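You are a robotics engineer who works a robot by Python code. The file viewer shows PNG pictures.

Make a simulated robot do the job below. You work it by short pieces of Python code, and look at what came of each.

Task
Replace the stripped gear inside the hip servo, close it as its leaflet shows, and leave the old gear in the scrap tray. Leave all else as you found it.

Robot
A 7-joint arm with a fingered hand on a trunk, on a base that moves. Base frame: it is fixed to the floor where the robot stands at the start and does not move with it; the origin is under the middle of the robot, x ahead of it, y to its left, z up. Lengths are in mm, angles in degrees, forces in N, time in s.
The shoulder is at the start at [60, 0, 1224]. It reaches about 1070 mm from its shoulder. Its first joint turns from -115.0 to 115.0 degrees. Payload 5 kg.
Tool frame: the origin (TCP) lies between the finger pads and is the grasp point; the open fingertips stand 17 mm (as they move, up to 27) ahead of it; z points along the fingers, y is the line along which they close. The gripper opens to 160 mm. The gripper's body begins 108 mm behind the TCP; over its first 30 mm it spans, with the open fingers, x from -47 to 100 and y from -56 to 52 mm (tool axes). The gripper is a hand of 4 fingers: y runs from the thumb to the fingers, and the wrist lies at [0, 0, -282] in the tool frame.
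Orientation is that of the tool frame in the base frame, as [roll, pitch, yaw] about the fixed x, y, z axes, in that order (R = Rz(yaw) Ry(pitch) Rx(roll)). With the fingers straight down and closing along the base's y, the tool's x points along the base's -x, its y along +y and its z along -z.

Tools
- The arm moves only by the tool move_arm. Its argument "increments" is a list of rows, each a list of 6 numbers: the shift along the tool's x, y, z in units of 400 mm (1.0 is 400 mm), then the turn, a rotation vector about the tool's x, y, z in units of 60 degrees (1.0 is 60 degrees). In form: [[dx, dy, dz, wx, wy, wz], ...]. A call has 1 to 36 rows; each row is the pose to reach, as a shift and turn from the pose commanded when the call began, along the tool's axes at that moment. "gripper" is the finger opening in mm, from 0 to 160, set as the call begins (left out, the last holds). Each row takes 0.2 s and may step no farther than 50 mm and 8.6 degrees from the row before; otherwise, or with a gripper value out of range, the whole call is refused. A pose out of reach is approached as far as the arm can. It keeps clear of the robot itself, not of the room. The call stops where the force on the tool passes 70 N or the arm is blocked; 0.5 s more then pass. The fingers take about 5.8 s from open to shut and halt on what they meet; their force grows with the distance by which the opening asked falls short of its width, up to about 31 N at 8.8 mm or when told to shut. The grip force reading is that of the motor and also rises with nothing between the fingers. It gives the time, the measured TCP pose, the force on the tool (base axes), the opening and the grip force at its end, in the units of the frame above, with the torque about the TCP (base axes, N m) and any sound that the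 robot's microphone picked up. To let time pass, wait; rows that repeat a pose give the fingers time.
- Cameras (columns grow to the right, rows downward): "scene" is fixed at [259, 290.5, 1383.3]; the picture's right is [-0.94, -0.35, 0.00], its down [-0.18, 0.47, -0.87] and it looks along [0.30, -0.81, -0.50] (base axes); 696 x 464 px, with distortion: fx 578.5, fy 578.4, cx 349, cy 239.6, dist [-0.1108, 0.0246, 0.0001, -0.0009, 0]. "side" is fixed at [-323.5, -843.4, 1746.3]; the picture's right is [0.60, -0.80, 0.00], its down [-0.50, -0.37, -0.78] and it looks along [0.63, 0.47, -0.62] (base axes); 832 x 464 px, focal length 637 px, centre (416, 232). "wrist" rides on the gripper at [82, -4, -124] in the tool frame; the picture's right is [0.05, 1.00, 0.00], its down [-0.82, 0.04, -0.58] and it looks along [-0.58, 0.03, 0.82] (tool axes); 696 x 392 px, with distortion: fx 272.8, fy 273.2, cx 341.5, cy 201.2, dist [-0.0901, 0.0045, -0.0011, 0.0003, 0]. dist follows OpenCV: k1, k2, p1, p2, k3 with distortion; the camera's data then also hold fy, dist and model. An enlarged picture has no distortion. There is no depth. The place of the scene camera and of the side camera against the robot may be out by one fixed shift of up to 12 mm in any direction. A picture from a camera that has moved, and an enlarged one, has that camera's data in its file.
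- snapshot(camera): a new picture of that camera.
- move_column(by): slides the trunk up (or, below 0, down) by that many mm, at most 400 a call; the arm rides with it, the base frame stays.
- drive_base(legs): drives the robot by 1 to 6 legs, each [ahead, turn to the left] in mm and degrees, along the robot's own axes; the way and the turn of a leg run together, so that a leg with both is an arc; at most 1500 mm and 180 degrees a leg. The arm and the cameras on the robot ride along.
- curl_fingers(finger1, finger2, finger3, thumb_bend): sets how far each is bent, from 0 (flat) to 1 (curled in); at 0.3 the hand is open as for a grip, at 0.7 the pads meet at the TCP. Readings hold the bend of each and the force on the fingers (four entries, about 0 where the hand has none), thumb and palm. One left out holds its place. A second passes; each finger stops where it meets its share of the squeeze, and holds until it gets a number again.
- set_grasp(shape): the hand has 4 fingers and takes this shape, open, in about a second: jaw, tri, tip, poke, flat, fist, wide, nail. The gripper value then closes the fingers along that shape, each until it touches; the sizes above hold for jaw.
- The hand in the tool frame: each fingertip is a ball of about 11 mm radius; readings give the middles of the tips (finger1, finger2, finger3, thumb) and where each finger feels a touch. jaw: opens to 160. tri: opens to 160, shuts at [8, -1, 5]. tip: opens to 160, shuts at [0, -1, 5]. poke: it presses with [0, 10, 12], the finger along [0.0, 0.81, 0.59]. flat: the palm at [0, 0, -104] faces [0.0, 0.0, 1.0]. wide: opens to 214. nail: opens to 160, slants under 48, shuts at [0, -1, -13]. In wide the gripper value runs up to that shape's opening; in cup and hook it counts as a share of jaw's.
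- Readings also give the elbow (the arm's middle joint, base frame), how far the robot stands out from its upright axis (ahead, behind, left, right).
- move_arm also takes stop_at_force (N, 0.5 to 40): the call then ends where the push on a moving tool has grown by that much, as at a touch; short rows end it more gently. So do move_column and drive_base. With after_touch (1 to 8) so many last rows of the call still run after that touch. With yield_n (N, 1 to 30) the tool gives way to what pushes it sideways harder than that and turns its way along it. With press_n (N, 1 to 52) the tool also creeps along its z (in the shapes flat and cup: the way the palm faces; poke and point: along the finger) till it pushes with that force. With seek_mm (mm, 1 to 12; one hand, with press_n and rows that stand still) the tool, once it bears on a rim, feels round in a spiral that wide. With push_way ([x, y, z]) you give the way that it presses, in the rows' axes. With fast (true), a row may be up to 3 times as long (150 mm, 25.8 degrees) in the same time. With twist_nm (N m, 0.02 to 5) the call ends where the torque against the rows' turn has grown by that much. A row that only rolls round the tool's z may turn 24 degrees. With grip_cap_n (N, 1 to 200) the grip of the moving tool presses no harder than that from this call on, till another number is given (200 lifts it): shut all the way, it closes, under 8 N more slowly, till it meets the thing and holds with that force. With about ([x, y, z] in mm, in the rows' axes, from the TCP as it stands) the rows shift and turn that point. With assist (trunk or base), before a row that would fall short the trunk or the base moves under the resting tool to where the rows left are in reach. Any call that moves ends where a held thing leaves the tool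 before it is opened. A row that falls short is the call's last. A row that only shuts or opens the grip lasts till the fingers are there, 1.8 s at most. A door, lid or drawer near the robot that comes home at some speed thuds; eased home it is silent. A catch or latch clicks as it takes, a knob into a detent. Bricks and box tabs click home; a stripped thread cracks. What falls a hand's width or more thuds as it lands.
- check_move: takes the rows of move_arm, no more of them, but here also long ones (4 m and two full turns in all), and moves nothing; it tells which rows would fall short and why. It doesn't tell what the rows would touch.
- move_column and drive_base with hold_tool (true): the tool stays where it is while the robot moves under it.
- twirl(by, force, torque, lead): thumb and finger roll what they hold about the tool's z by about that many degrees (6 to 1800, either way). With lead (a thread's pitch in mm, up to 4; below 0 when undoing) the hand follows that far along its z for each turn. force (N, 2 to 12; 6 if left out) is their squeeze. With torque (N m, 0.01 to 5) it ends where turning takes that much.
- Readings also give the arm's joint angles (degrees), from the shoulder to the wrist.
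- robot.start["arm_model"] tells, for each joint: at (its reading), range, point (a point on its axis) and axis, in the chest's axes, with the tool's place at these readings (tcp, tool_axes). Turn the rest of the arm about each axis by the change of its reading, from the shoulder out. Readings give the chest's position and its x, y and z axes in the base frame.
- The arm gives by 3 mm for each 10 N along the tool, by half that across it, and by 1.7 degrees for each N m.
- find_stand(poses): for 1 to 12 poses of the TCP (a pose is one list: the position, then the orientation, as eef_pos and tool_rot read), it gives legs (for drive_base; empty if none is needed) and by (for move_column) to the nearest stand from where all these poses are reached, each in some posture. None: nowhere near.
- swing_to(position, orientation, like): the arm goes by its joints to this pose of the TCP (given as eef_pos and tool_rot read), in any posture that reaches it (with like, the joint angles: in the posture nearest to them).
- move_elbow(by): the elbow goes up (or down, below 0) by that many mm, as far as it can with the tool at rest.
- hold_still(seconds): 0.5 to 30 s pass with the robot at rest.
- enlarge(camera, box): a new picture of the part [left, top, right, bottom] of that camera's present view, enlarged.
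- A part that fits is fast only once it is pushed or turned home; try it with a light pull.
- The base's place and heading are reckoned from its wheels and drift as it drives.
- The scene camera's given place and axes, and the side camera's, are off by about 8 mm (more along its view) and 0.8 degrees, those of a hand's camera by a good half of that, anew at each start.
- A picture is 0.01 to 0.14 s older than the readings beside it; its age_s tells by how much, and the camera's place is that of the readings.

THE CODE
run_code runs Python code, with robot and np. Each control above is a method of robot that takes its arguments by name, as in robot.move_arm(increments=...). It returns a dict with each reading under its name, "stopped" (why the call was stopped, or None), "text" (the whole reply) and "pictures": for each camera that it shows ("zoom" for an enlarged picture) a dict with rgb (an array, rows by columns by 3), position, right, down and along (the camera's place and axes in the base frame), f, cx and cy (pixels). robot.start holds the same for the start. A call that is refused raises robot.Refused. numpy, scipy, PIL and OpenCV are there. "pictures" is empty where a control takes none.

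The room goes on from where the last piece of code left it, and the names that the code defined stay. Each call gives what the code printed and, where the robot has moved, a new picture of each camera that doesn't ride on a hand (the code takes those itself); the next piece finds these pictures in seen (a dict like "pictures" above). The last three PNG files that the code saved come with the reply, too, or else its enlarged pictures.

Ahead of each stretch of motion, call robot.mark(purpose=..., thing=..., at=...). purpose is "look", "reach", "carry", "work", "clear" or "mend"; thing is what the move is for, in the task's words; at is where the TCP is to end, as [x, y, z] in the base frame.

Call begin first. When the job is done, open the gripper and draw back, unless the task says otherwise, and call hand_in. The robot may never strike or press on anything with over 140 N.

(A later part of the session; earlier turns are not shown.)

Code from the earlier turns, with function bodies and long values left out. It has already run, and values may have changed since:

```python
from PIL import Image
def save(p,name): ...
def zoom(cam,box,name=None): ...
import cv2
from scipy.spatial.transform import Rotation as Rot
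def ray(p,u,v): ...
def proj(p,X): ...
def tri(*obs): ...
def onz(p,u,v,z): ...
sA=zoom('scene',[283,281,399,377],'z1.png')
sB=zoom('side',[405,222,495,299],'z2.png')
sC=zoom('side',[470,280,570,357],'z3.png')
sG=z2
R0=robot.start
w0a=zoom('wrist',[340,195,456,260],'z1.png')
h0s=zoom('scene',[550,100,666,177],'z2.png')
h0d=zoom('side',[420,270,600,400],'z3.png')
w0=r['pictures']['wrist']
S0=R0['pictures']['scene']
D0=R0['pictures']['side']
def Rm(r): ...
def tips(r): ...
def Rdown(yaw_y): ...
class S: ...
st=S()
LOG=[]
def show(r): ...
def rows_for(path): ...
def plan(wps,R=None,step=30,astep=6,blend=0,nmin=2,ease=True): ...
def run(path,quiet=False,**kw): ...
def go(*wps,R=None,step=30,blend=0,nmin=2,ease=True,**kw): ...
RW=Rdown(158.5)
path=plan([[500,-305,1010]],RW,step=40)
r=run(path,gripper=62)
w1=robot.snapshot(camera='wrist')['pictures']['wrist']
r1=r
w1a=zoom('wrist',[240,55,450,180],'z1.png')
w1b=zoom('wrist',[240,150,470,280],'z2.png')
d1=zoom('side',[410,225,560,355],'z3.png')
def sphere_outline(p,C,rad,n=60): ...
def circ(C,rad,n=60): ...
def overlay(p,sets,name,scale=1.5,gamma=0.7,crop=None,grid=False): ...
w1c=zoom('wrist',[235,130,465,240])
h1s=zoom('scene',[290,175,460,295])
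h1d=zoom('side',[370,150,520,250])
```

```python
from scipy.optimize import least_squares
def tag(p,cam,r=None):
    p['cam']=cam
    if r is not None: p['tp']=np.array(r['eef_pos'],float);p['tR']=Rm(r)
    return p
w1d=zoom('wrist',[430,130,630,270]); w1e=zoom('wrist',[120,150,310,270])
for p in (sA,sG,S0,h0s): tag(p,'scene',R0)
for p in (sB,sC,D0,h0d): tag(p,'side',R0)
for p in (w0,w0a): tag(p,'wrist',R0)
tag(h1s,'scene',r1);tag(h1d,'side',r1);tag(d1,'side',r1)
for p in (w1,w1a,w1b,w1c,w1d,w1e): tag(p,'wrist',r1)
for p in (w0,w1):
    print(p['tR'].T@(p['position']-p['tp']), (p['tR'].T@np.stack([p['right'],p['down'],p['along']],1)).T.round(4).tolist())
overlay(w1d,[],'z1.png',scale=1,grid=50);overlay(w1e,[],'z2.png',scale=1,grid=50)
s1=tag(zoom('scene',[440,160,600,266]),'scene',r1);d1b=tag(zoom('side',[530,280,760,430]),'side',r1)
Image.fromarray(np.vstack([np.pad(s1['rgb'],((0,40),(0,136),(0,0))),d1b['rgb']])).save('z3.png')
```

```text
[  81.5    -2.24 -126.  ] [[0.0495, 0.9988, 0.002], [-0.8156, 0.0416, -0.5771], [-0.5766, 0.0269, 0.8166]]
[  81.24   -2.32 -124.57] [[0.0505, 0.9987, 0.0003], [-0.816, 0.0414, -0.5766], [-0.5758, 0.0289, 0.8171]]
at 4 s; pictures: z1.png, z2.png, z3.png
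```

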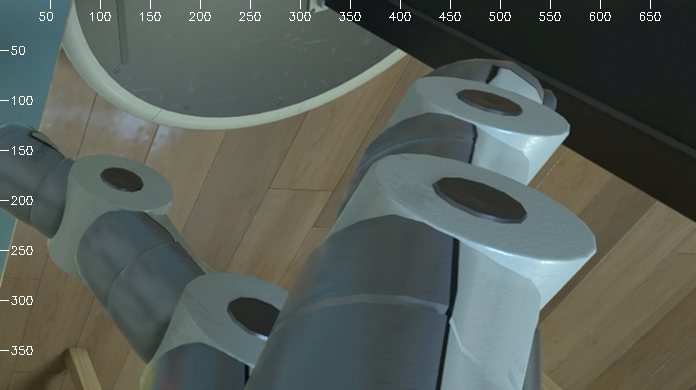

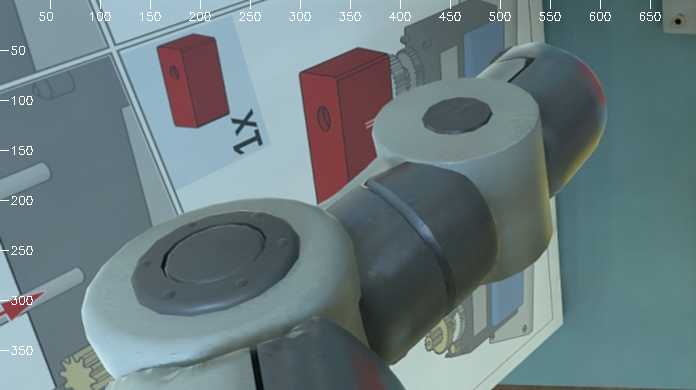

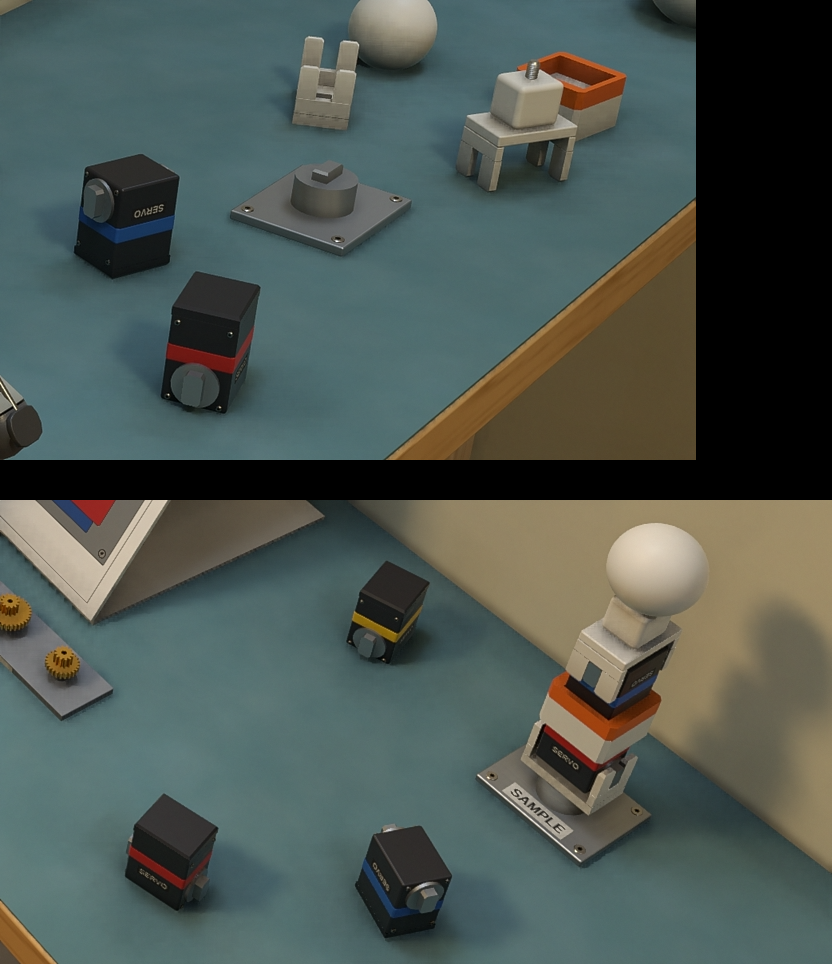

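```python
def axes(p): return np.stack([p['right'],p['down'],p['along']],1)
CAL={c:np.zeros(6) for c in ('scene','side','wrist')}
def cor(p,cal=None):
    c=(cal or CAL)[p['cam']];A=axes(p);q=dict(p)
    q['position']=p['position']+A@c[:3]
    B=A@Rot.from_rotvec(np.radians(c[3:])).as_matrix()
    q['right'],q['down'],q['along']=B.T
    return q
OBS=[]
def ob(name,*l):
    for p,u,v in l: OBS.append((name,p,u,v))
ob('screw_near',(sA,313,407),(sB,258,249),(d1,197,137),(w1a,414.5,316.5))
ob('screw_right',(sA,524,253),(sB,408,404),(d1,287,229),(w1a,443,56.5))
ob('screw_far',(d1,373,191),(w1a,256,47.5),(w0a,665,357))
ob('screw_left',(sA,162,311),(w1a,259.5,311))
ob('shaft',(sA,377,46),(sB,433,141),(w1a,347.5,241.5))
ob('g1',(sG,213,277),(sC,279,105),(w0a,476.5,312),(d1,459.5,256))
ob('g2',(sG,348,182),(sC,379,197),(w0a,342,268.5))
ob('g3',(sG,474,100),(sC,484,297),(w0a,198,219))
ob('strip',(sG,594,160),(sC,479,421),(w0a,149,102))
ob('strip2',(sC,580,368),(w0a,92,192),(d1,637,415))
ob('strip3',(sG,209,427),(d1,400,270),(w0a,563,252))
ob('c_near',(sA,314,166),(sB,315,107),(w1a,395,373))
ob('c_right',(sA,465,65),(sB,425,212),(w1a,415,161))
ob('c_far',(sA,379,20),(sB,506,175),(w1a,286,156))
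ob('c_left',(sA,226,112),(sB,397,71),(w1a,285,369))
k=1/1.5
CAPS=[ # name, finger x, side, pic,u,v
('f2d',0,1,h1d,520*k,480*k),('f2d',0,1,w1d,122,179),('f2d',0,-1,h1s,513*k,436*k),
('f1d',30,1,h1d,430*k,546*k),('f1d',30,1,w1d,490,101),('f1d',30,-1,h1s,789*k,388*k),
('f1d',-30,1,h1d,309*k,425*k),('f1d',-30,-1,h1s,598*k,502*k),
('f1p',30,1,h1d,524*k,415*k),('f1p',30,1,w1d,480,197),('f1p',30,-1,h1s,686*k,208*k),
('f1p',-30,1,h1d,399*k,298*k),('f1p',-30,-1,h1s,490*k,312*k),
('td',0,1,h1d,859*k,345*k),('td',0,1,w1e,457,115),('td',0,-1,h1s,142*k,253*k),
('f1d0',30,1,h0d,159,182),('f1d0',30,1,w0,535,148),('f1p0',30,1,h0d,193,125),('f1p0',30,1,w0,562,192),
('td0',0,1,h0d,614,352),('td0',0,1,w0,176,181)]
SIL=[(w1c,np.array([0,-43.9,4.2]),13,[(261,285),(255,245),(235,213),(200,192),(250,320)],k),
     (w1c,np.array([0,40.6,5.6]),11,[(726,310),(733,278),(755,250),(780,236),(735,345),(752,366)],k)]
names=sorted({o[0] for o in OBS});cn=sorted({c[0] for c in CAPS})
def unpack(x):
    cal={c:x[6*i:6*i+6] for i,c in enumerate(('scene','side','wrist'))};i=18
    pts={n:x[i+3*j:i+3*j+3] for j,n in enumerate(names)};i+=3*len(names)
    cp={n:x[i+2*j:i+2*j+2] for j,n in enumerate(cn)};i+=2*len(cn)
    return cal,pts,cp,x[i:]
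def perp(p,u,v,X):
    o,d=ray(p,u,v);e=(X-o)-d*((X-o)@d);return np.array([e@p['right'],e@p['down']]),np.linalg.norm(e)
def res(x,verbose=False):
    cal,pts,cp,ex=unpack(x);out=[]
    for c,(a,b) in {'scene':(9,.7),'side':(9,.7),'wrist':(3,.35)}.items(): out+=list(cal[c][:3]/a)+list(cal[c][3:]/b)
    for n,p,u,v in OBS:
        e=perp(cor(p,cal),u,v,pts[n])[0];out+=list(e/(0.9 if p is w0a else .4))
        if verbose and np.abs(e).max()>.5: print(n,p['cam'],e)
    for n,fx,sd,p,u,v in CAPS:
        X=p['tp']+p['tR']@np.r_[fx+sd*(ex[1] if n[0]=='t' else ex[0]),cp[n]]
        e=perp(cor(p,cal),u,v,X)[0];out+=list(e/.6)
        if verbose and np.abs(e).max()>.5: print(n,p['cam'],e)
    for j,(p,c,rad,uv,kk) in enumerate(SIL):
        for u,v in uv:
            e=perp(cor(p,cal),u*kk,v*kk,p['tp']+p['tR']@c)[1]-rad-ex[2+(rad==13)];out.append(e/.6)
            if verbose: print('sil',rad,round(e,2))
    out+=[ex[2]/.7,ex[3]/.7]
    for grp in (['screw_near','screw_right','screw_far','screw_left'],['strip','strip2','strip3'],['c_near','c_right','c_far','c_left'],['g2','g3']):
        z=np.array([pts[g][2] for g in grp]);out+=list((z-z.mean())/.1)
    return np.array(out)
x0=np.r_[np.zeros(18),np.concatenate([tri(*[(p,u,v) for n,p,u,v in OBS if n==m])[0] for m in names]),np.tile([50.,-20],len(cn)),13,15,0,0]
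sol=least_squares(res,x0);CAL,PT,cp,ex=unpack(sol.x);res(sol.x,True)
sd=np.sqrt(np.diag(np.linalg.inv(sol.jac.T@sol.jac)))
print(sol.cost,CAL,cp,ex)
for j,n in enumerate(names): print(n,PT[n],sd[18+3*j:21+3*j])
for a,b in [('c_near','c_right'),('c_left','c_far'),('c_near','c_left'),('c_right','c_far'),('screw_near','screw_right'),('screw_left','screw_far'),('screw_near','screw_left'),('g1','g3')]:
    d=PT[b]-PT[a];print(a,b,np.linalg.norm(d),np.degrees(np.arctan2(d[1],d[0])))
print(np.mean([PT[n] for n in names if n[:2]=='c_'],0),np.mean([PT[n] for n in names if n[:2]=='sc'],0))
```

```text
g1 side [-0.06  0.91]
strip wrist [0.23 0.58]
c_left scene [-0.27  0.57]
f1p wrist [-0.41  0.52]
sil 13 -0.07
sil 13 0.29
sil 13 0.47
sil 13 0.09
sil 13 -0.67
sil 11 -0.3
sil 11 -0.29
sil 11 -0.15
sil 11 0.08
sil 11 -0.17
sil 11 -0.0
26.757735208330892 {'scene': array([-7.26,  3.46,  2.08,  0.33, -0.51, -0.66]), 'side': array([-6.43, -4.49,  3.71, -0.08, -0.21,  0.24]), 'wrist': array([-3.97, -0.46, -7.2 , -0.44,  0.17, -0.11])} {'f1d': array([106.16, -30.53]), 'f1d0': array([ 87.53, -18.05]), 'f1p': array([ 77.88, -61.46]), 'f1p0': array([ 73.59, -56.76]), 'f2d': array([ 58.76, -12.99]), 'td': array([-50.62, -17.89]), 'td0': array([-85.86, -18.61])} [ 9.99 12.74 -1.13  0.14]
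c_far [ 509.21 -333.27  922.93] [0.62 0.51 1.05]
c_left [ 532.27 -273.76  922.99] [0.66 0.49 1.05]
c_near [ 500.41 -261.5   922.92] [0.59 0.46 1.05]
c_right [ 477.81 -321.54  922.92] [0.56 0.47 1.05]
g1 [ 482.25 -428.03  870.82] [0.8  0.68 1.35]
g2 [ 464.25 -475.37  871.76] [0.87 0.78 1.41]
g3 [ 446.34 -522.25  871.75] [0.92 0.87 1.41]
screw_far [ 516.24 -351.52  853.43] [0.74 0.62 1.3 ]
screw_left [ 549.97 -264.75  853.45] [0.81 0.6  1.3 ]
screw_near [ 493.54 -243.03  853.47] [0.63 0.49 1.3 ]
screw_right [ 460.37 -329.4   853.44] [0.6  0.5  1.29]
shaft [ 500.53 -309.33  931.37] [0.6  0.47 1.07]
strip [ 418.63 -538.19  851.63] [0.93 0.91 1.44]
strip2 [ 455.07 -552.84  851.64] [1.04 0.96 1.44]
strip3 [ 472.16 -397.74  851.65] [0.78 0.66 1.43]
c_near c_right 64.15995816090208 -110.6206610120617
c_left c_far 63.82127248972875 -111.18110519561118
c_near c_left 34.142469483804156 -21.047719806609443
c_right c_far 33.51730451637296 -20.47145737471656
screw_near screw_right 92.52129611339234 -111.00522958745283
screw_left screw_far 93.09250457796233 -111.24159067548506
screw_near screw_left 60.465398911183385 -21.050202221195892
g1 g3 100.83641930582722 -110.86076443546138
[ 504.93 -297.52  922.94] [ 505.03 -297.18  853.45]
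at 4 s; pictures: none, as the robot has not moved
```

```python
O=np.array([505.0,-297.4,0]);RW=Rdown(159.0);U=RW[:,0].copy();V=RW[:,1].copy();Z=np.array([0,0,1.])
def W(u,v,z): return O+u*U+v*V+z*Z
def L(X):
    X=np.array(X,float)-O;return np.stack([X@U,X@V,X@Z],-1)
for n in names: print(n,L(PT[n]))
def ortho(p,z,u0,u1,v0,v1,s):
    uu,vv=np.meshgrid(np.arange(u0,u1,1/s),np.arange(v0,v1,1/s))
    X=O+uu[...,None]*U+vv[...,None]*V+z*Z
    m=proj(cor(p),X.reshape(-1,3)).reshape(*uu.shape,2).astype(np.float32)
    return cv2.remap(p['rgb'],m[...,0],m[...,1],cv2.INTER_CUBIC)
def gridim(im,u0,v0,s,g):
    im=im.copy()
    for u in np.arange(np.ceil(u0/g)*g,u0+im.shape[1]/s,g):
        for v in np.arange(np.ceil(v0/g)*g,v0+im.shape[0]/s,g):
            cv2.drawMarker(im,(int(round((u-u0)*s)),int(round((v-v0)*s))),(255,255,255),0,5)
        cv2.putText(im,'%g'%u,(int((u-u0)*s)-10,12),0,.4,(255,255,0))
    for v in np.arange(np.ceil(v0/g)*g,v0+im.shape[0]/s,g): cv2.putText(im,'%g'%v,(2,int((v-v0)*s)+4),0,.4,(255,255,0))
    return im
dd=tag(zoom('side',[340,200,620,420]),'side',r1)
Image.fromarray(gridim(ortho(dd,848,-280,420,-130,140,1.6),-280,-130,1.6,50)).save('z1.png')
print('tray rim',[L(tri((cor(w1b),*a),(cor(D0),*b))[0]) for a,b in [((297,181),(418,234)),((465,179),(392,246)),((447,336),(367,223)),((297,337),(392,213))]])
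# table height: foot of the strip corner and plate corner
o,d=ray(cor(sG),209,442);X=PT['strip3'];t=((X-o)[:2]@d[:2])/(d[:2]@d[:2]);print(o+t*d)
o,d=ray(cor(sA),315,243);X=PT['c_near'];t=((X-o)[:2]@d[:2])/(d[:2]@d[:2]);print(o+t*d)
```

```text
c_far [ 31.97 -16.79 922.93]
c_left [-31.85 -16.99 922.99]
c_near [-31.88  17.15 922.92]
c_right [ 32.28  16.73 922.92]
g1 [130.1  -25.57 870.82]
g2 [180.75 -25.73 871.76]
g3 [230.94 -25.82 871.75]
screw_far [ 46.49 -29.89 853.43]
screw_left [-46.6  -30.28 853.45]
screw_near [-46.65  30.19 853.47]
screw_right [ 45.87  30.2  853.44]
shaft [ 12.74  -0.1  931.37]
strip [255.75  -5.66 851.63]
strip2 [256.36 -44.93 851.64]
strip3 [105.45  -5.3  851.65]
tray rim [array([-116.3 ,   -0.89,  871.41]), array([-109.36,   69.7 ,  874.67]), array([-207.39,   76.16,  874.71]), array([-223.48,    2.47,  862.83])]
[ 472.07 -397.77  847.89]
[ 500.12 -261.62  895.8 ]
at 4 s; pictures: z1.png
```

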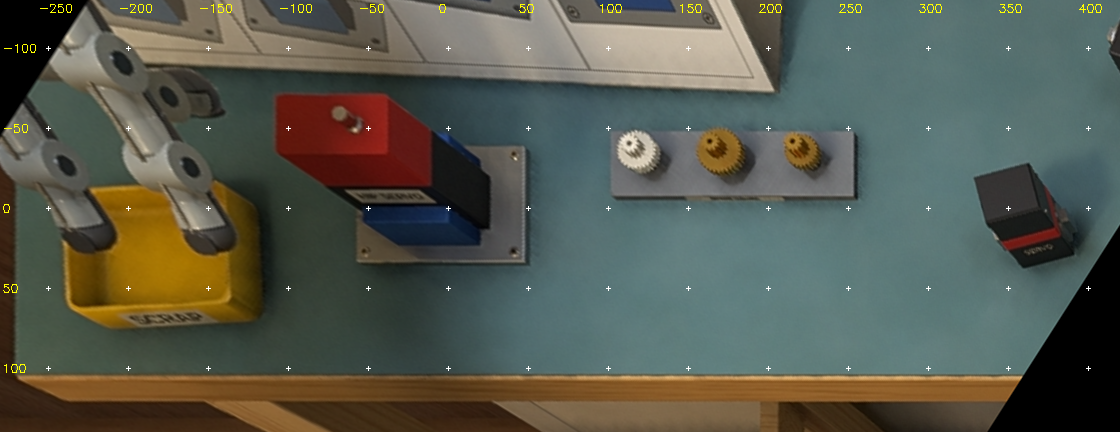

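```python
st.p=np.array(r1['eef_pos'],float); st.R=Rdown(158.4)
robot.mark(purpose='reach',thing='hip servo cover',at=W(0,.6,918).tolist())
r2=go(W(0,.6,918),R=RW,step=22,gripper=46)
print(L(r2['eef_pos']))
def shot(cam,X,half,r=None):
    r=r or st.r
    if cam=='wrist':
        base=tag(robot.snapshot(camera='wrist')['pictures']['wrist'],'wrist',r); asp=392/696
    else:
        base=S0 if cam=='scene' else D0; asp=base['rgb'].shape[0]/base['rgb'].shape[1]
    u,v=proj(cor(base),X)[0]
    return tag(zoom(cam,[int(round(u-half)),int(round(v-half*asp)),int(round(u+half)),int(round(v+half*asp))]),cam,r)
def three(X,hw=58,hs=58,hd=69): return shot('wrist',X,hw),shot('scene',X,hs),shot('side',X,hd)
def box(u0,u1,v0,v1,z,n=25):
    t=np.linspace(0,1,n)
    return np.array([W(a+(c-a)*s,b+(d-b)*s,z) for a,b,c,d in [(u0,v0,u1,v0),(u1,v0,u1,v1),(u1,v1,u0,v1),(u0,v1,u0,v0)] for s in t])
def tipsets(p,r=None):
    T=tips(r or st.r);return [sphere_outline(cor(p),T[1],10.2),sphere_outline(cor(p),T[3],13)]
A2=three(W(0,0,915),hw=130)
for p,n in zip(A2,('z1.png','z2.png','z3.png')):
    overlay(cor(p),tipsets(p)+[box(-32,32,-17,17,922.9),circ(PT['shaft'],4),np.array([PT[k] for k in names if k[:2]=='sc'])],n,scale=1.4)
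print(A2[0]['tR'].T@(A2[0]['position']-A2[0]['tp']))
```

```text
stopped None; clock 6.1; eef_pos [501.6, -296.9, 916.0]; tool_rot [179.9, -0.1, -111.2]; wrist_force [-0.2, -0.3, -0.5]; ft_torque [-0.01, 0.0, -0.01]; grip_width 46.0; finger_force 0.0; finger forces [0.0, 0.0, 0.0, 0.0, 0.0, 0.1]; fingertips [[30.3, 124.3, -15.0], [0.0, 32.9, 6.3], [-30.1, 124.1, -15.3], [-0.7, -35.7, 3.7]]; 
   joints allow a turn about the tool's z of [100.0, -360.0]
cmd [ 504.44 -297.18  918.  ]
[  0.75   3.35 916.  ]
[  80.52   -4.86 -125.57]
at 6 s; pictures: scene, side, z1.png, z2.png, z3.png
```

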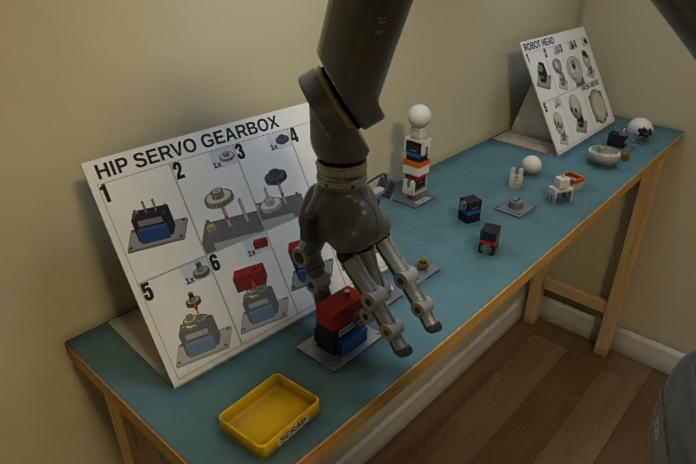

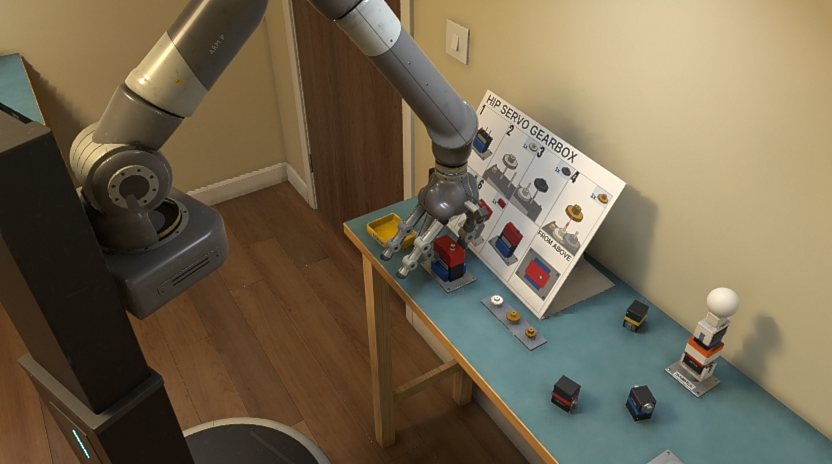

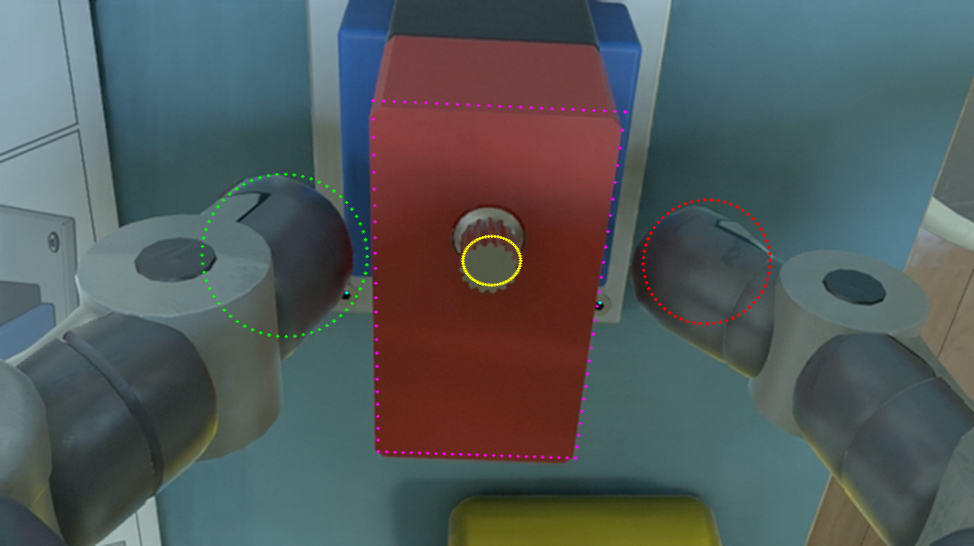

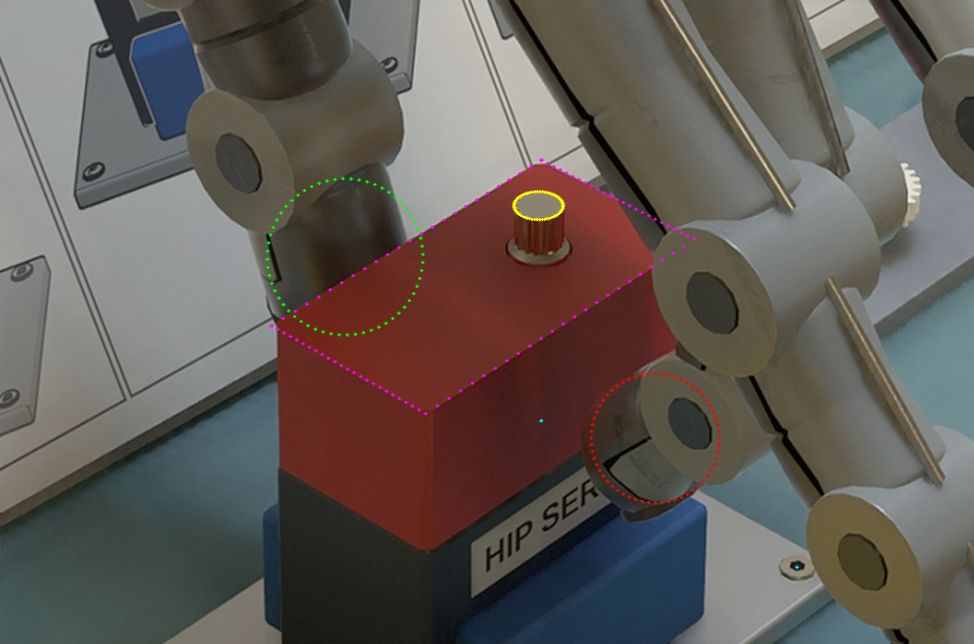

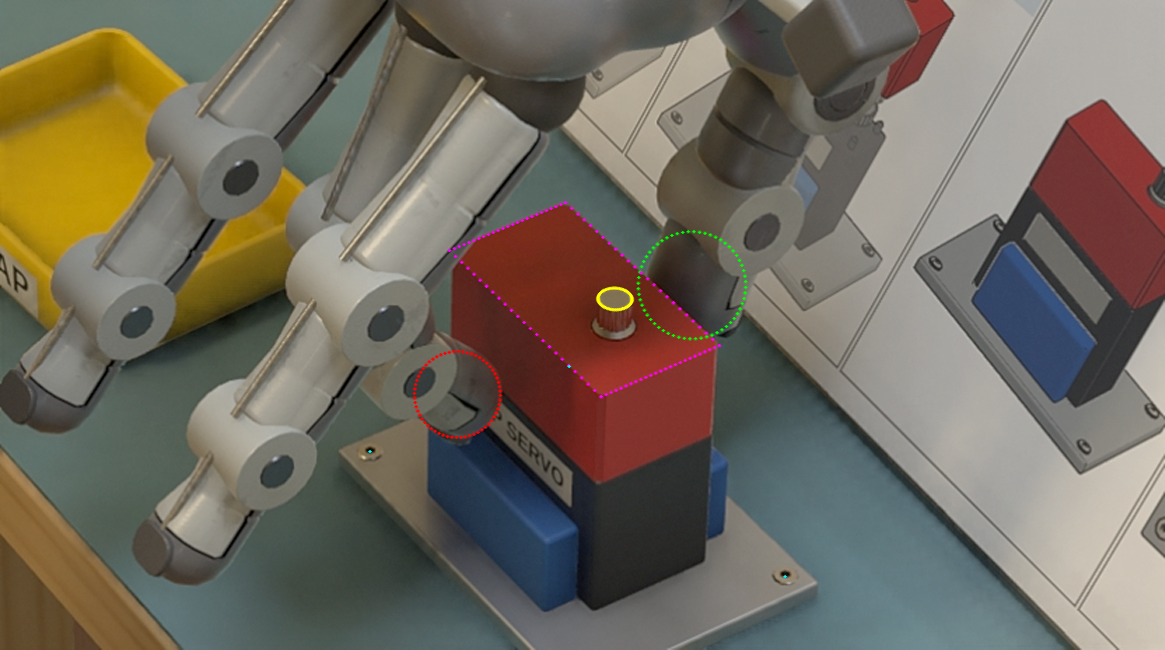

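```python
CAM_T=w1['tR'].T@(w1['position']-w1['tp']); CAM_R=w1['tR'].T@axes(w1)
def campose():
    p=robot.snapshot(camera='wrist')['pictures']['wrist']
    R=Rot.from_matrix(axes(p)@CAM_R.T).as_matrix()
    return p['position']-R@CAM_T,R
def tips(r):
    if 'cp' in r: return r['cp']+np.array(r['fingertips'])@r['cR'].T
    return np.array(r['eef_pos'])+np.array(r['fingertips'])@Rm(r).T
def run(path,quiet=False,**kw):
    r=robot.move_arm(increments=rows_for(path),**kw)
    r['cp'],r['cR']=campose()
    st.r=r;LOG.append(r)
    if r['stopped'] or 'press_n' in kw or 'yield_n' in kw:
        st.p=r['cp'].copy(); st.R=path[-1][1] if 'yield_n' not in kw else r['cR']
    else: st.p,st.R=path[-1]
    r['cmd']=st.p.copy()
    if not quiet:
        print('t',r['clock'],'stop',r['stopped'],'| cmd',L(path[-1][0]),'cam',L(r['cp']),'eef',L(r['eef_pos']),'rot',np.degrees(Rot.from_matrix(RW.T@r['cR']).as_rotvec()))
        print('   F(uvz)',L(O+r['wrist_force']),'T',L(O+r['ft_torque']),'w',r['grip_width'],'gf',r['finger_force'],r['finger forces'],r['fingertips'][1],r['fingertips'][3])
        for k in r:
            if k not in R0 and k not in('cp','cR','cmd') and not k.startswith('joints allow'): print('  ',k,r[k])
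    return r
r=go(W(0,.8,919.5),nmin=6,gripper=0,grip_cap_n=16)
```

```text
t 8.6 stop None | cmd [  0.    0.8 919.5] cam [  0.03   0.78 917.47] eef [  0.74   3.04 916.4 ] rot [-0.21  0.05  0.2 ]
   F(uvz) [-1.   -0.37 -4.  ] T [-0.03 -0.02  0.04] w 28.7 gf 15.7 [0.0, 13.4, 0.1, 0.0, 14.8, 0.0] [0.5, 23.2, 5.8] [-0.3, -29.3, 3.9]
   touch [None, [-0.3, 14.0, 5.7], None, [-0.2, -19.1, 4.1]]
at 9 s; pictures: scene, side
```

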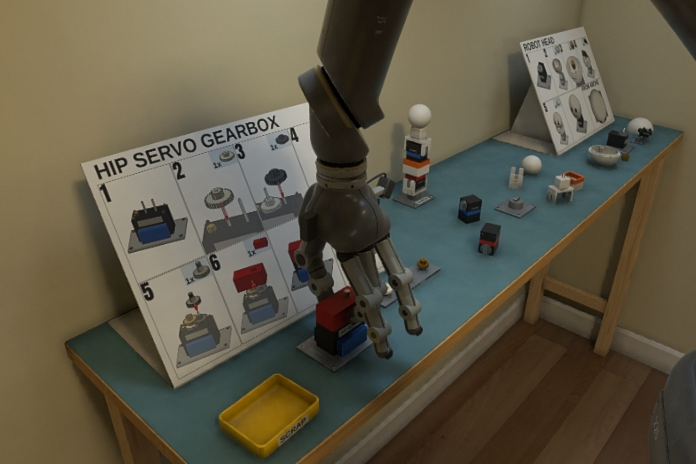

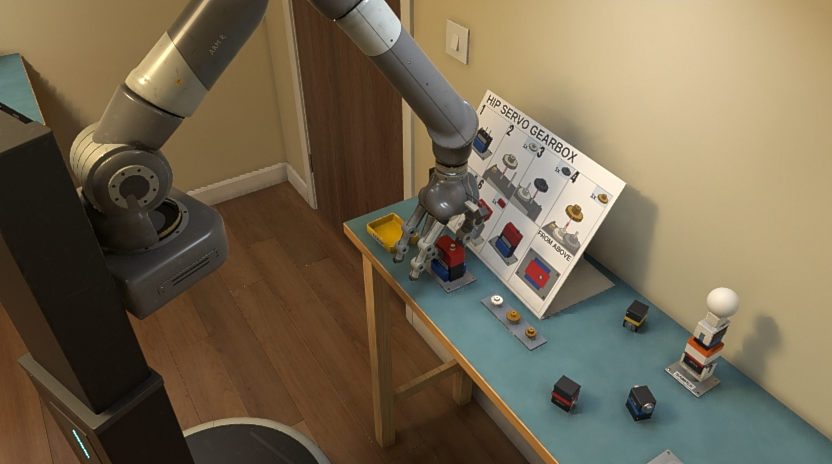

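```python
print(r['fingertips'],r['bend'])
A3=three(W(0,0,915),hw=130); r3=r
robot.mark(purpose='work',thing='hip servo cover',at=W(0,.8,968).tolist())
zs=[920.5,922,923.5,925,927,929,932,936,941,947,954,961,966,968]
r=run([(W(0,.8,z),RW) for z in zs]); r4=r
A4=(shot('wrist',W(0,0,940),150),shot('scene',W(0,0,935),70),shot('side',W(0,0,935),75))
for p,n in zip(A4,('z1.png','z2.png','z3.png')): overlay(cor(p),[],n,scale=1.4)
```

```text
[[30.5, 97.1, 3.9], [0.5, 23.2, 5.8], [-30.0, 96.8, 4.1], [-0.3, -29.3, 3.9]] [0.25, 0.64, 0.25, 0.62]
t 11.7 stop None | cmd [  0.    0.8 968. ] cam [ -0.8    1.35 968.9 ] eef [  1.53   2.31 968.  ] rot [-0.07  0.02  0.11]
   F(uvz) [ 0.21 -0.29  0.2 ] T [ 0.01 -0.    0.02] w 28.2 gf 16.5 [0.0, 14.6, 0.0, 0.0, 14.6, 0.0] [0.5, 23.2, 5.8] [-1.0, -27.7, 4.3]
   touch [None, [-0.2, 15.7, 6.1], None, [0.3, -18.2, 3.5]]
   heard pop
at 12 s; pictures: scene, side, z1.png, z2.png, z3.png
```

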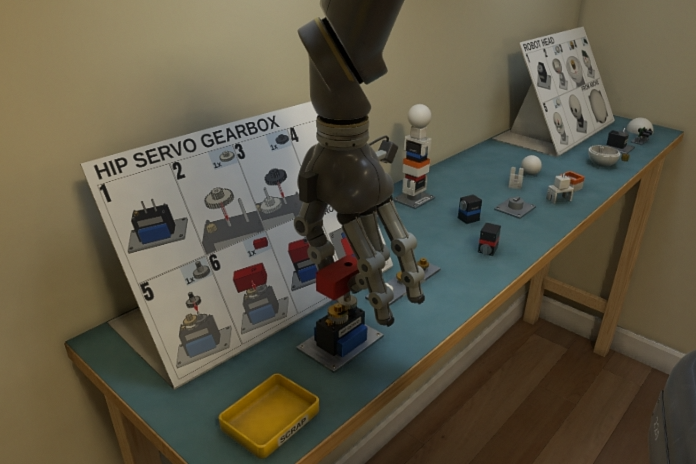

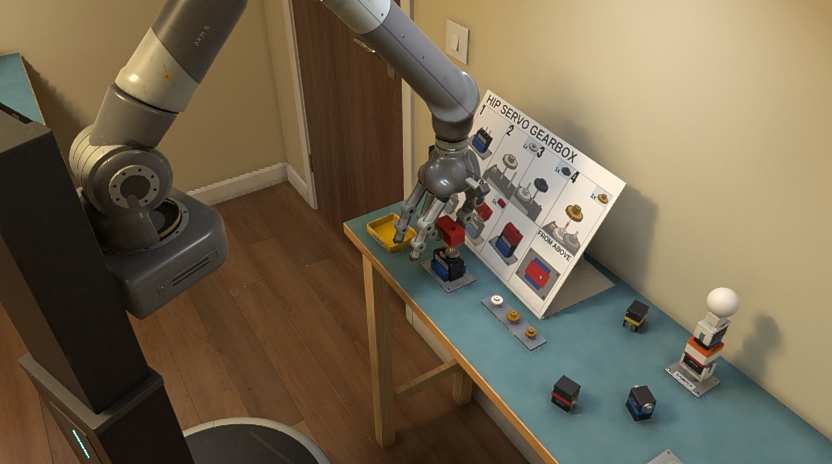

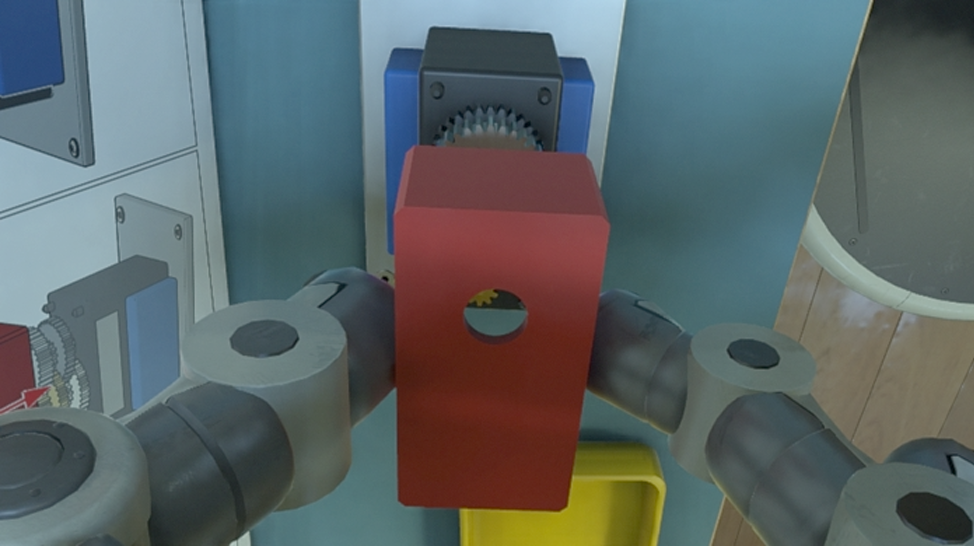

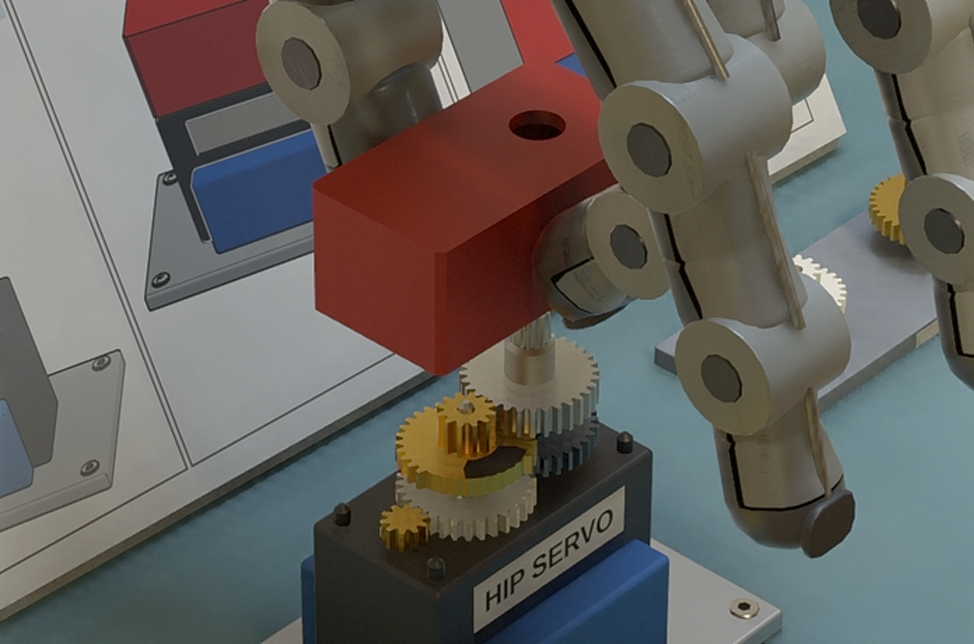

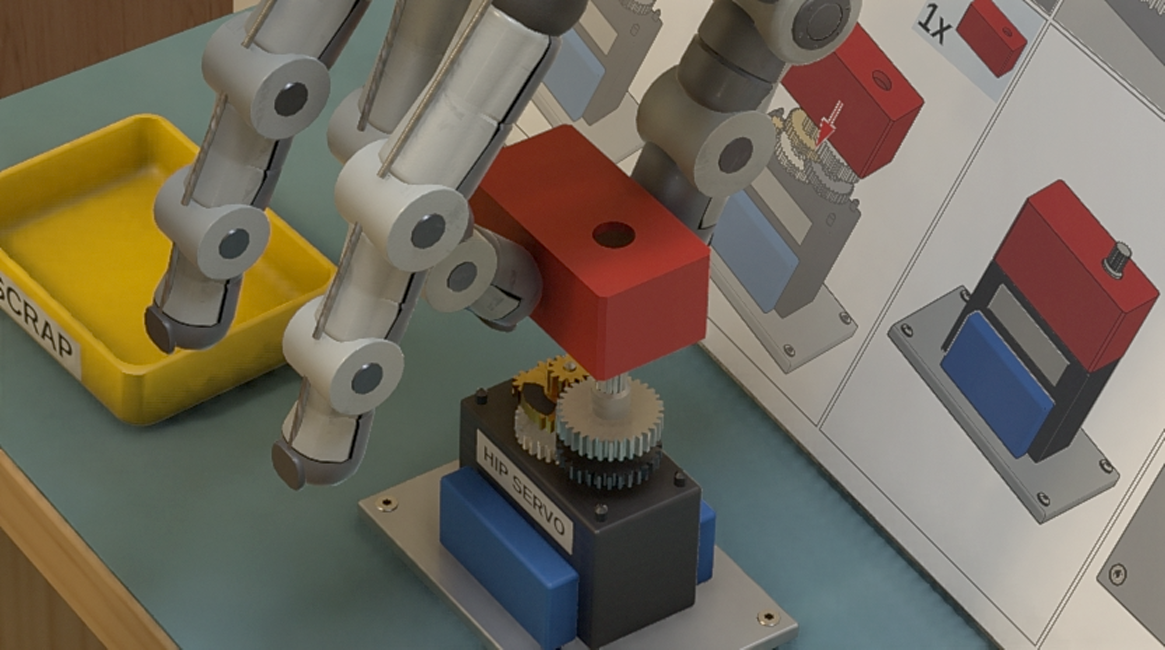

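```python
hole=tri((cor(A4[0]),495/1.4,316/1.4),(cor(A4[1]),537/1.4,125/1.4),(cor(A4[2]),614/1.4,235/1.4));print(L(hole[0]),hole[1])
h=L(hole[0]);du,dv,zt=h[0]-12.7,h[1],h[2]
for p,n in zip(A4,('z1.png','z2.png','z3.png')):
    overlay(cor(p),tipsets(p)+[box(-32+du,32+du,-17+dv,17+dv,zt),box(-32+du,32+du,-17+dv,17+dv,zt-27.3),circ(hole[0],5.5)],n,scale=1.4)
```

```text
[ 12.35   1.03 974.41] [1.3482327493021036, 0.7343326984826165, 0.8402667388278834]
at 12 s; pictures: z1.png, z2.png, z3.png
```

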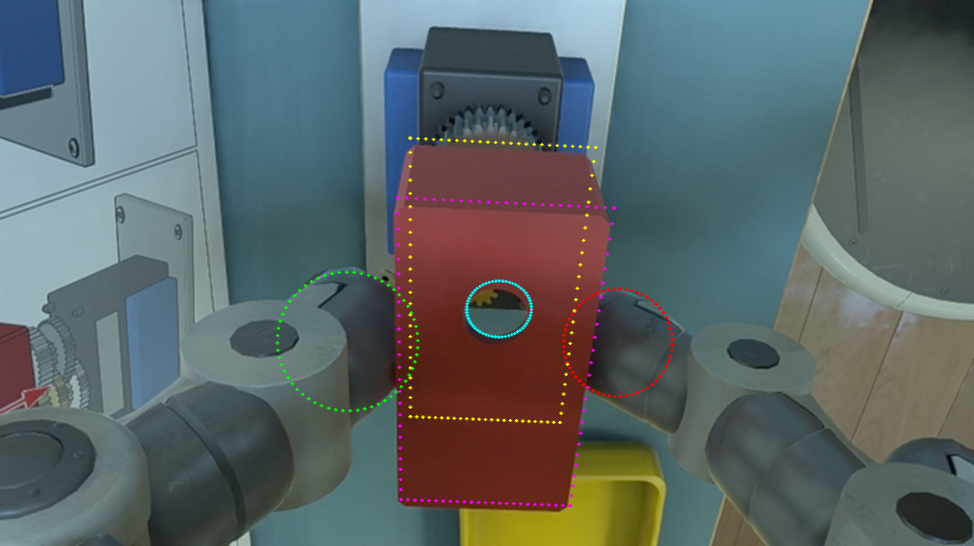

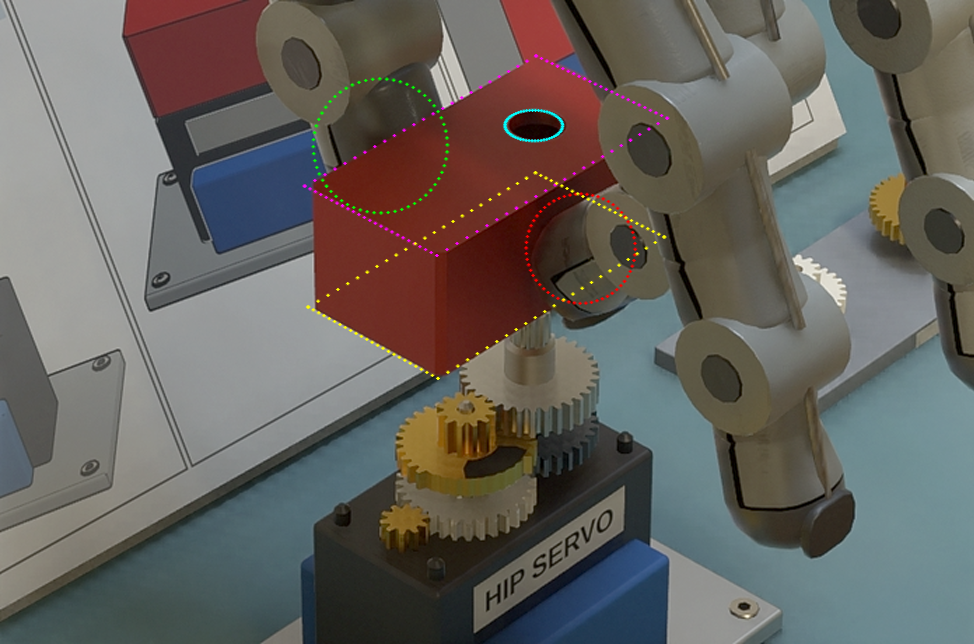

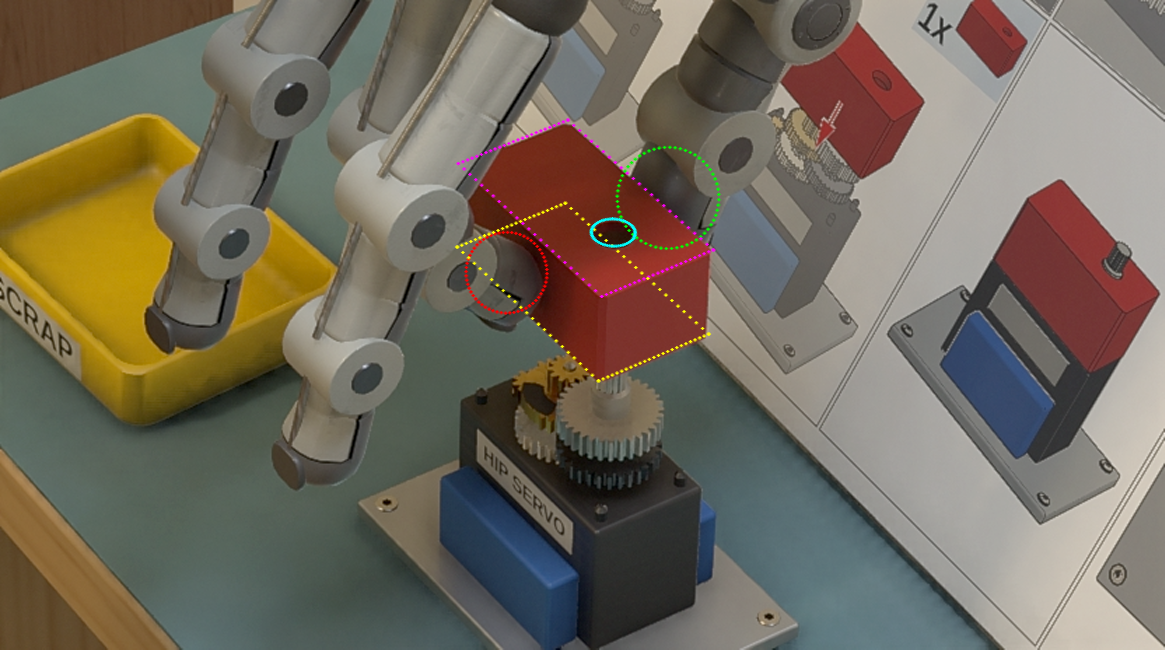

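```python
robot.mark(purpose='carry',thing='hip servo cover',at=W(95,60,869.5).tolist())
r=go(W(95,60,968),W(95,60,875),blend=55,step=28)
r=go(W(95,60,867),step=1.5,ease=False,stop_at_force=2)
A5=(shot('wrist',W(95,60,865),150),shot('scene',W(95,60,865),70),shot('side',W(95,60,865),75))
for p,n in zip(A5,('z1.png','z2.png','z3.png')): overlay(cor(p),[box(63,127,43,77,848)],n,scale=1.2)
```

```text
t 14.0 stop None | cmd [ 95.  60. 875.] cam [ 96.43  60.6  875.13] eef [ 97.14  61.9  874.5 ] rot [-0.14  0.01  0.16]
   F(uvz) [-0.32  0.01 -0.2 ] T [0.01 0.02 0.  ] w 28.2 gf 16.1 [0.1, 14.4, 0.1, 0.0, 14.3, 0.0] [0.5, 23.2, 5.8] [-1.0, -27.7, 4.3]
   touch [None, [0.2, 15.7, 6.1], None, [-0.2, -19.4, 3.8]]
t 15.8 stop stopped in row 6: the force on the tool changed by as much as was asked; the commanded pose now lies on the row's line, as far along as the tool got | cmd [ 95.  60. 867.] cam [ 94.35  60.85 869.99] eef [ 94.82  63.11 870.8 ] rot [-0.09 -0.04  0.22]
   F(uvz) [0.62 0.51 0.4 ] T [-0.02  0.03  0.01] w 28.6 gf 15.6 [0.0, 15.0, 0.0, 0.0, 15.2, 0.0] [0.5, 23.2, 5.8] [-1.0, -27.7, 4.3]
   touch [None, [0.1, 14.6, 5.9], None, [0.2, -19.1, 4.0]]
   stopped in row 6 the force on the tool changed by as much as was asked; the commanded pose now lies on the row's line, as far along as the tool got
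at 16 s; pictures: scene, side, z1.png, z2.png, z3.png
```

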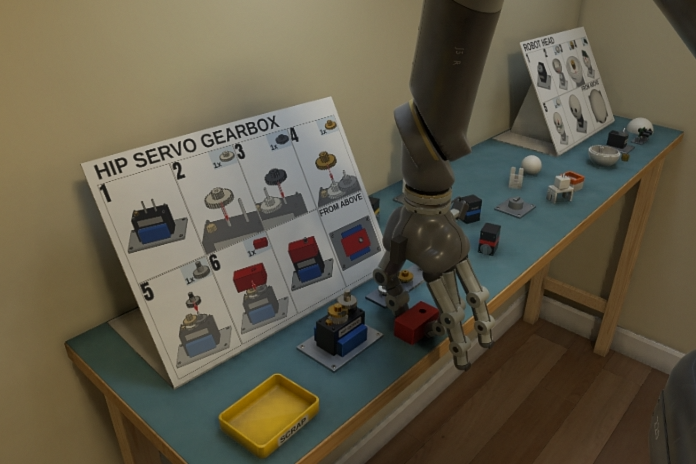

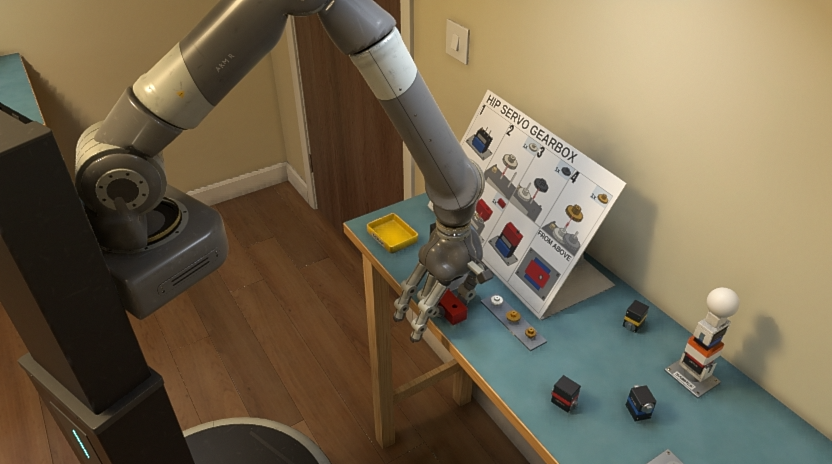

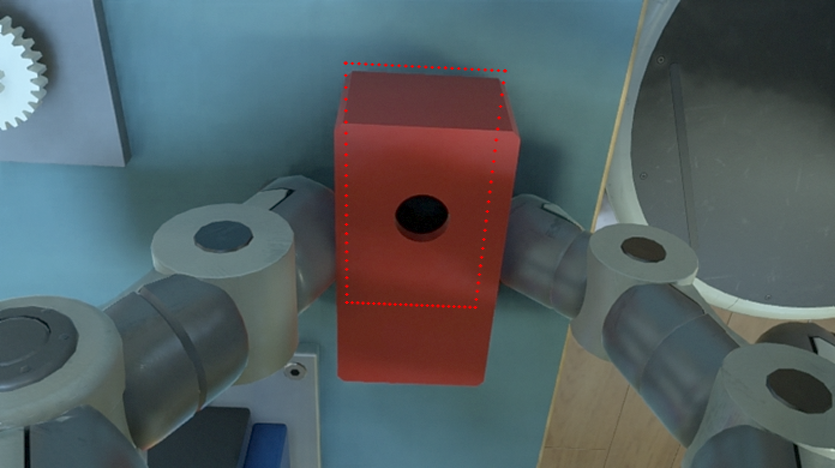

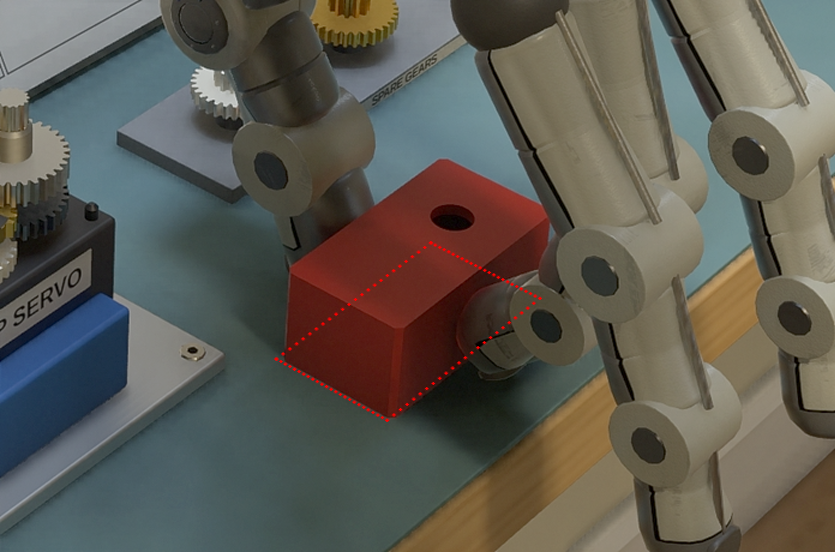

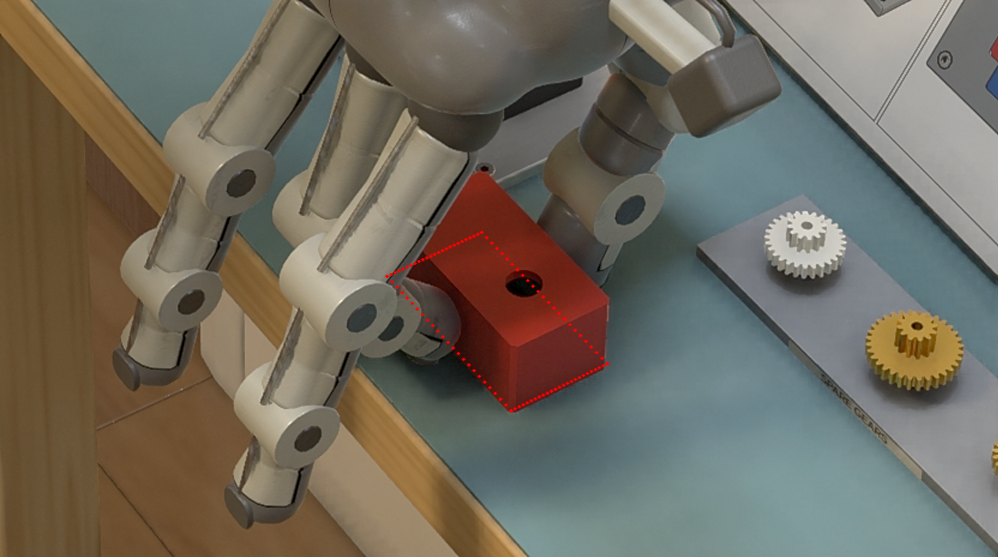

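```python
st.p=W(95,60,869.6)
gS=shot('scene',W(0,0,908),40)
print(gS['f'])
overlay(cor(gS),[],'z1.png',scale=2,grid=50)
overlay(cor(A4[2]),[],'z2.png',scale=4,grid=20,crop=(310,230,530,400))
overlay(cor(sG),[],'z3.png',scale=3,grid=20,crop=(140,70,540,360))
```

```text
4986.3
at 16 s; pictures: z1.png, z2.png, z3.png
```

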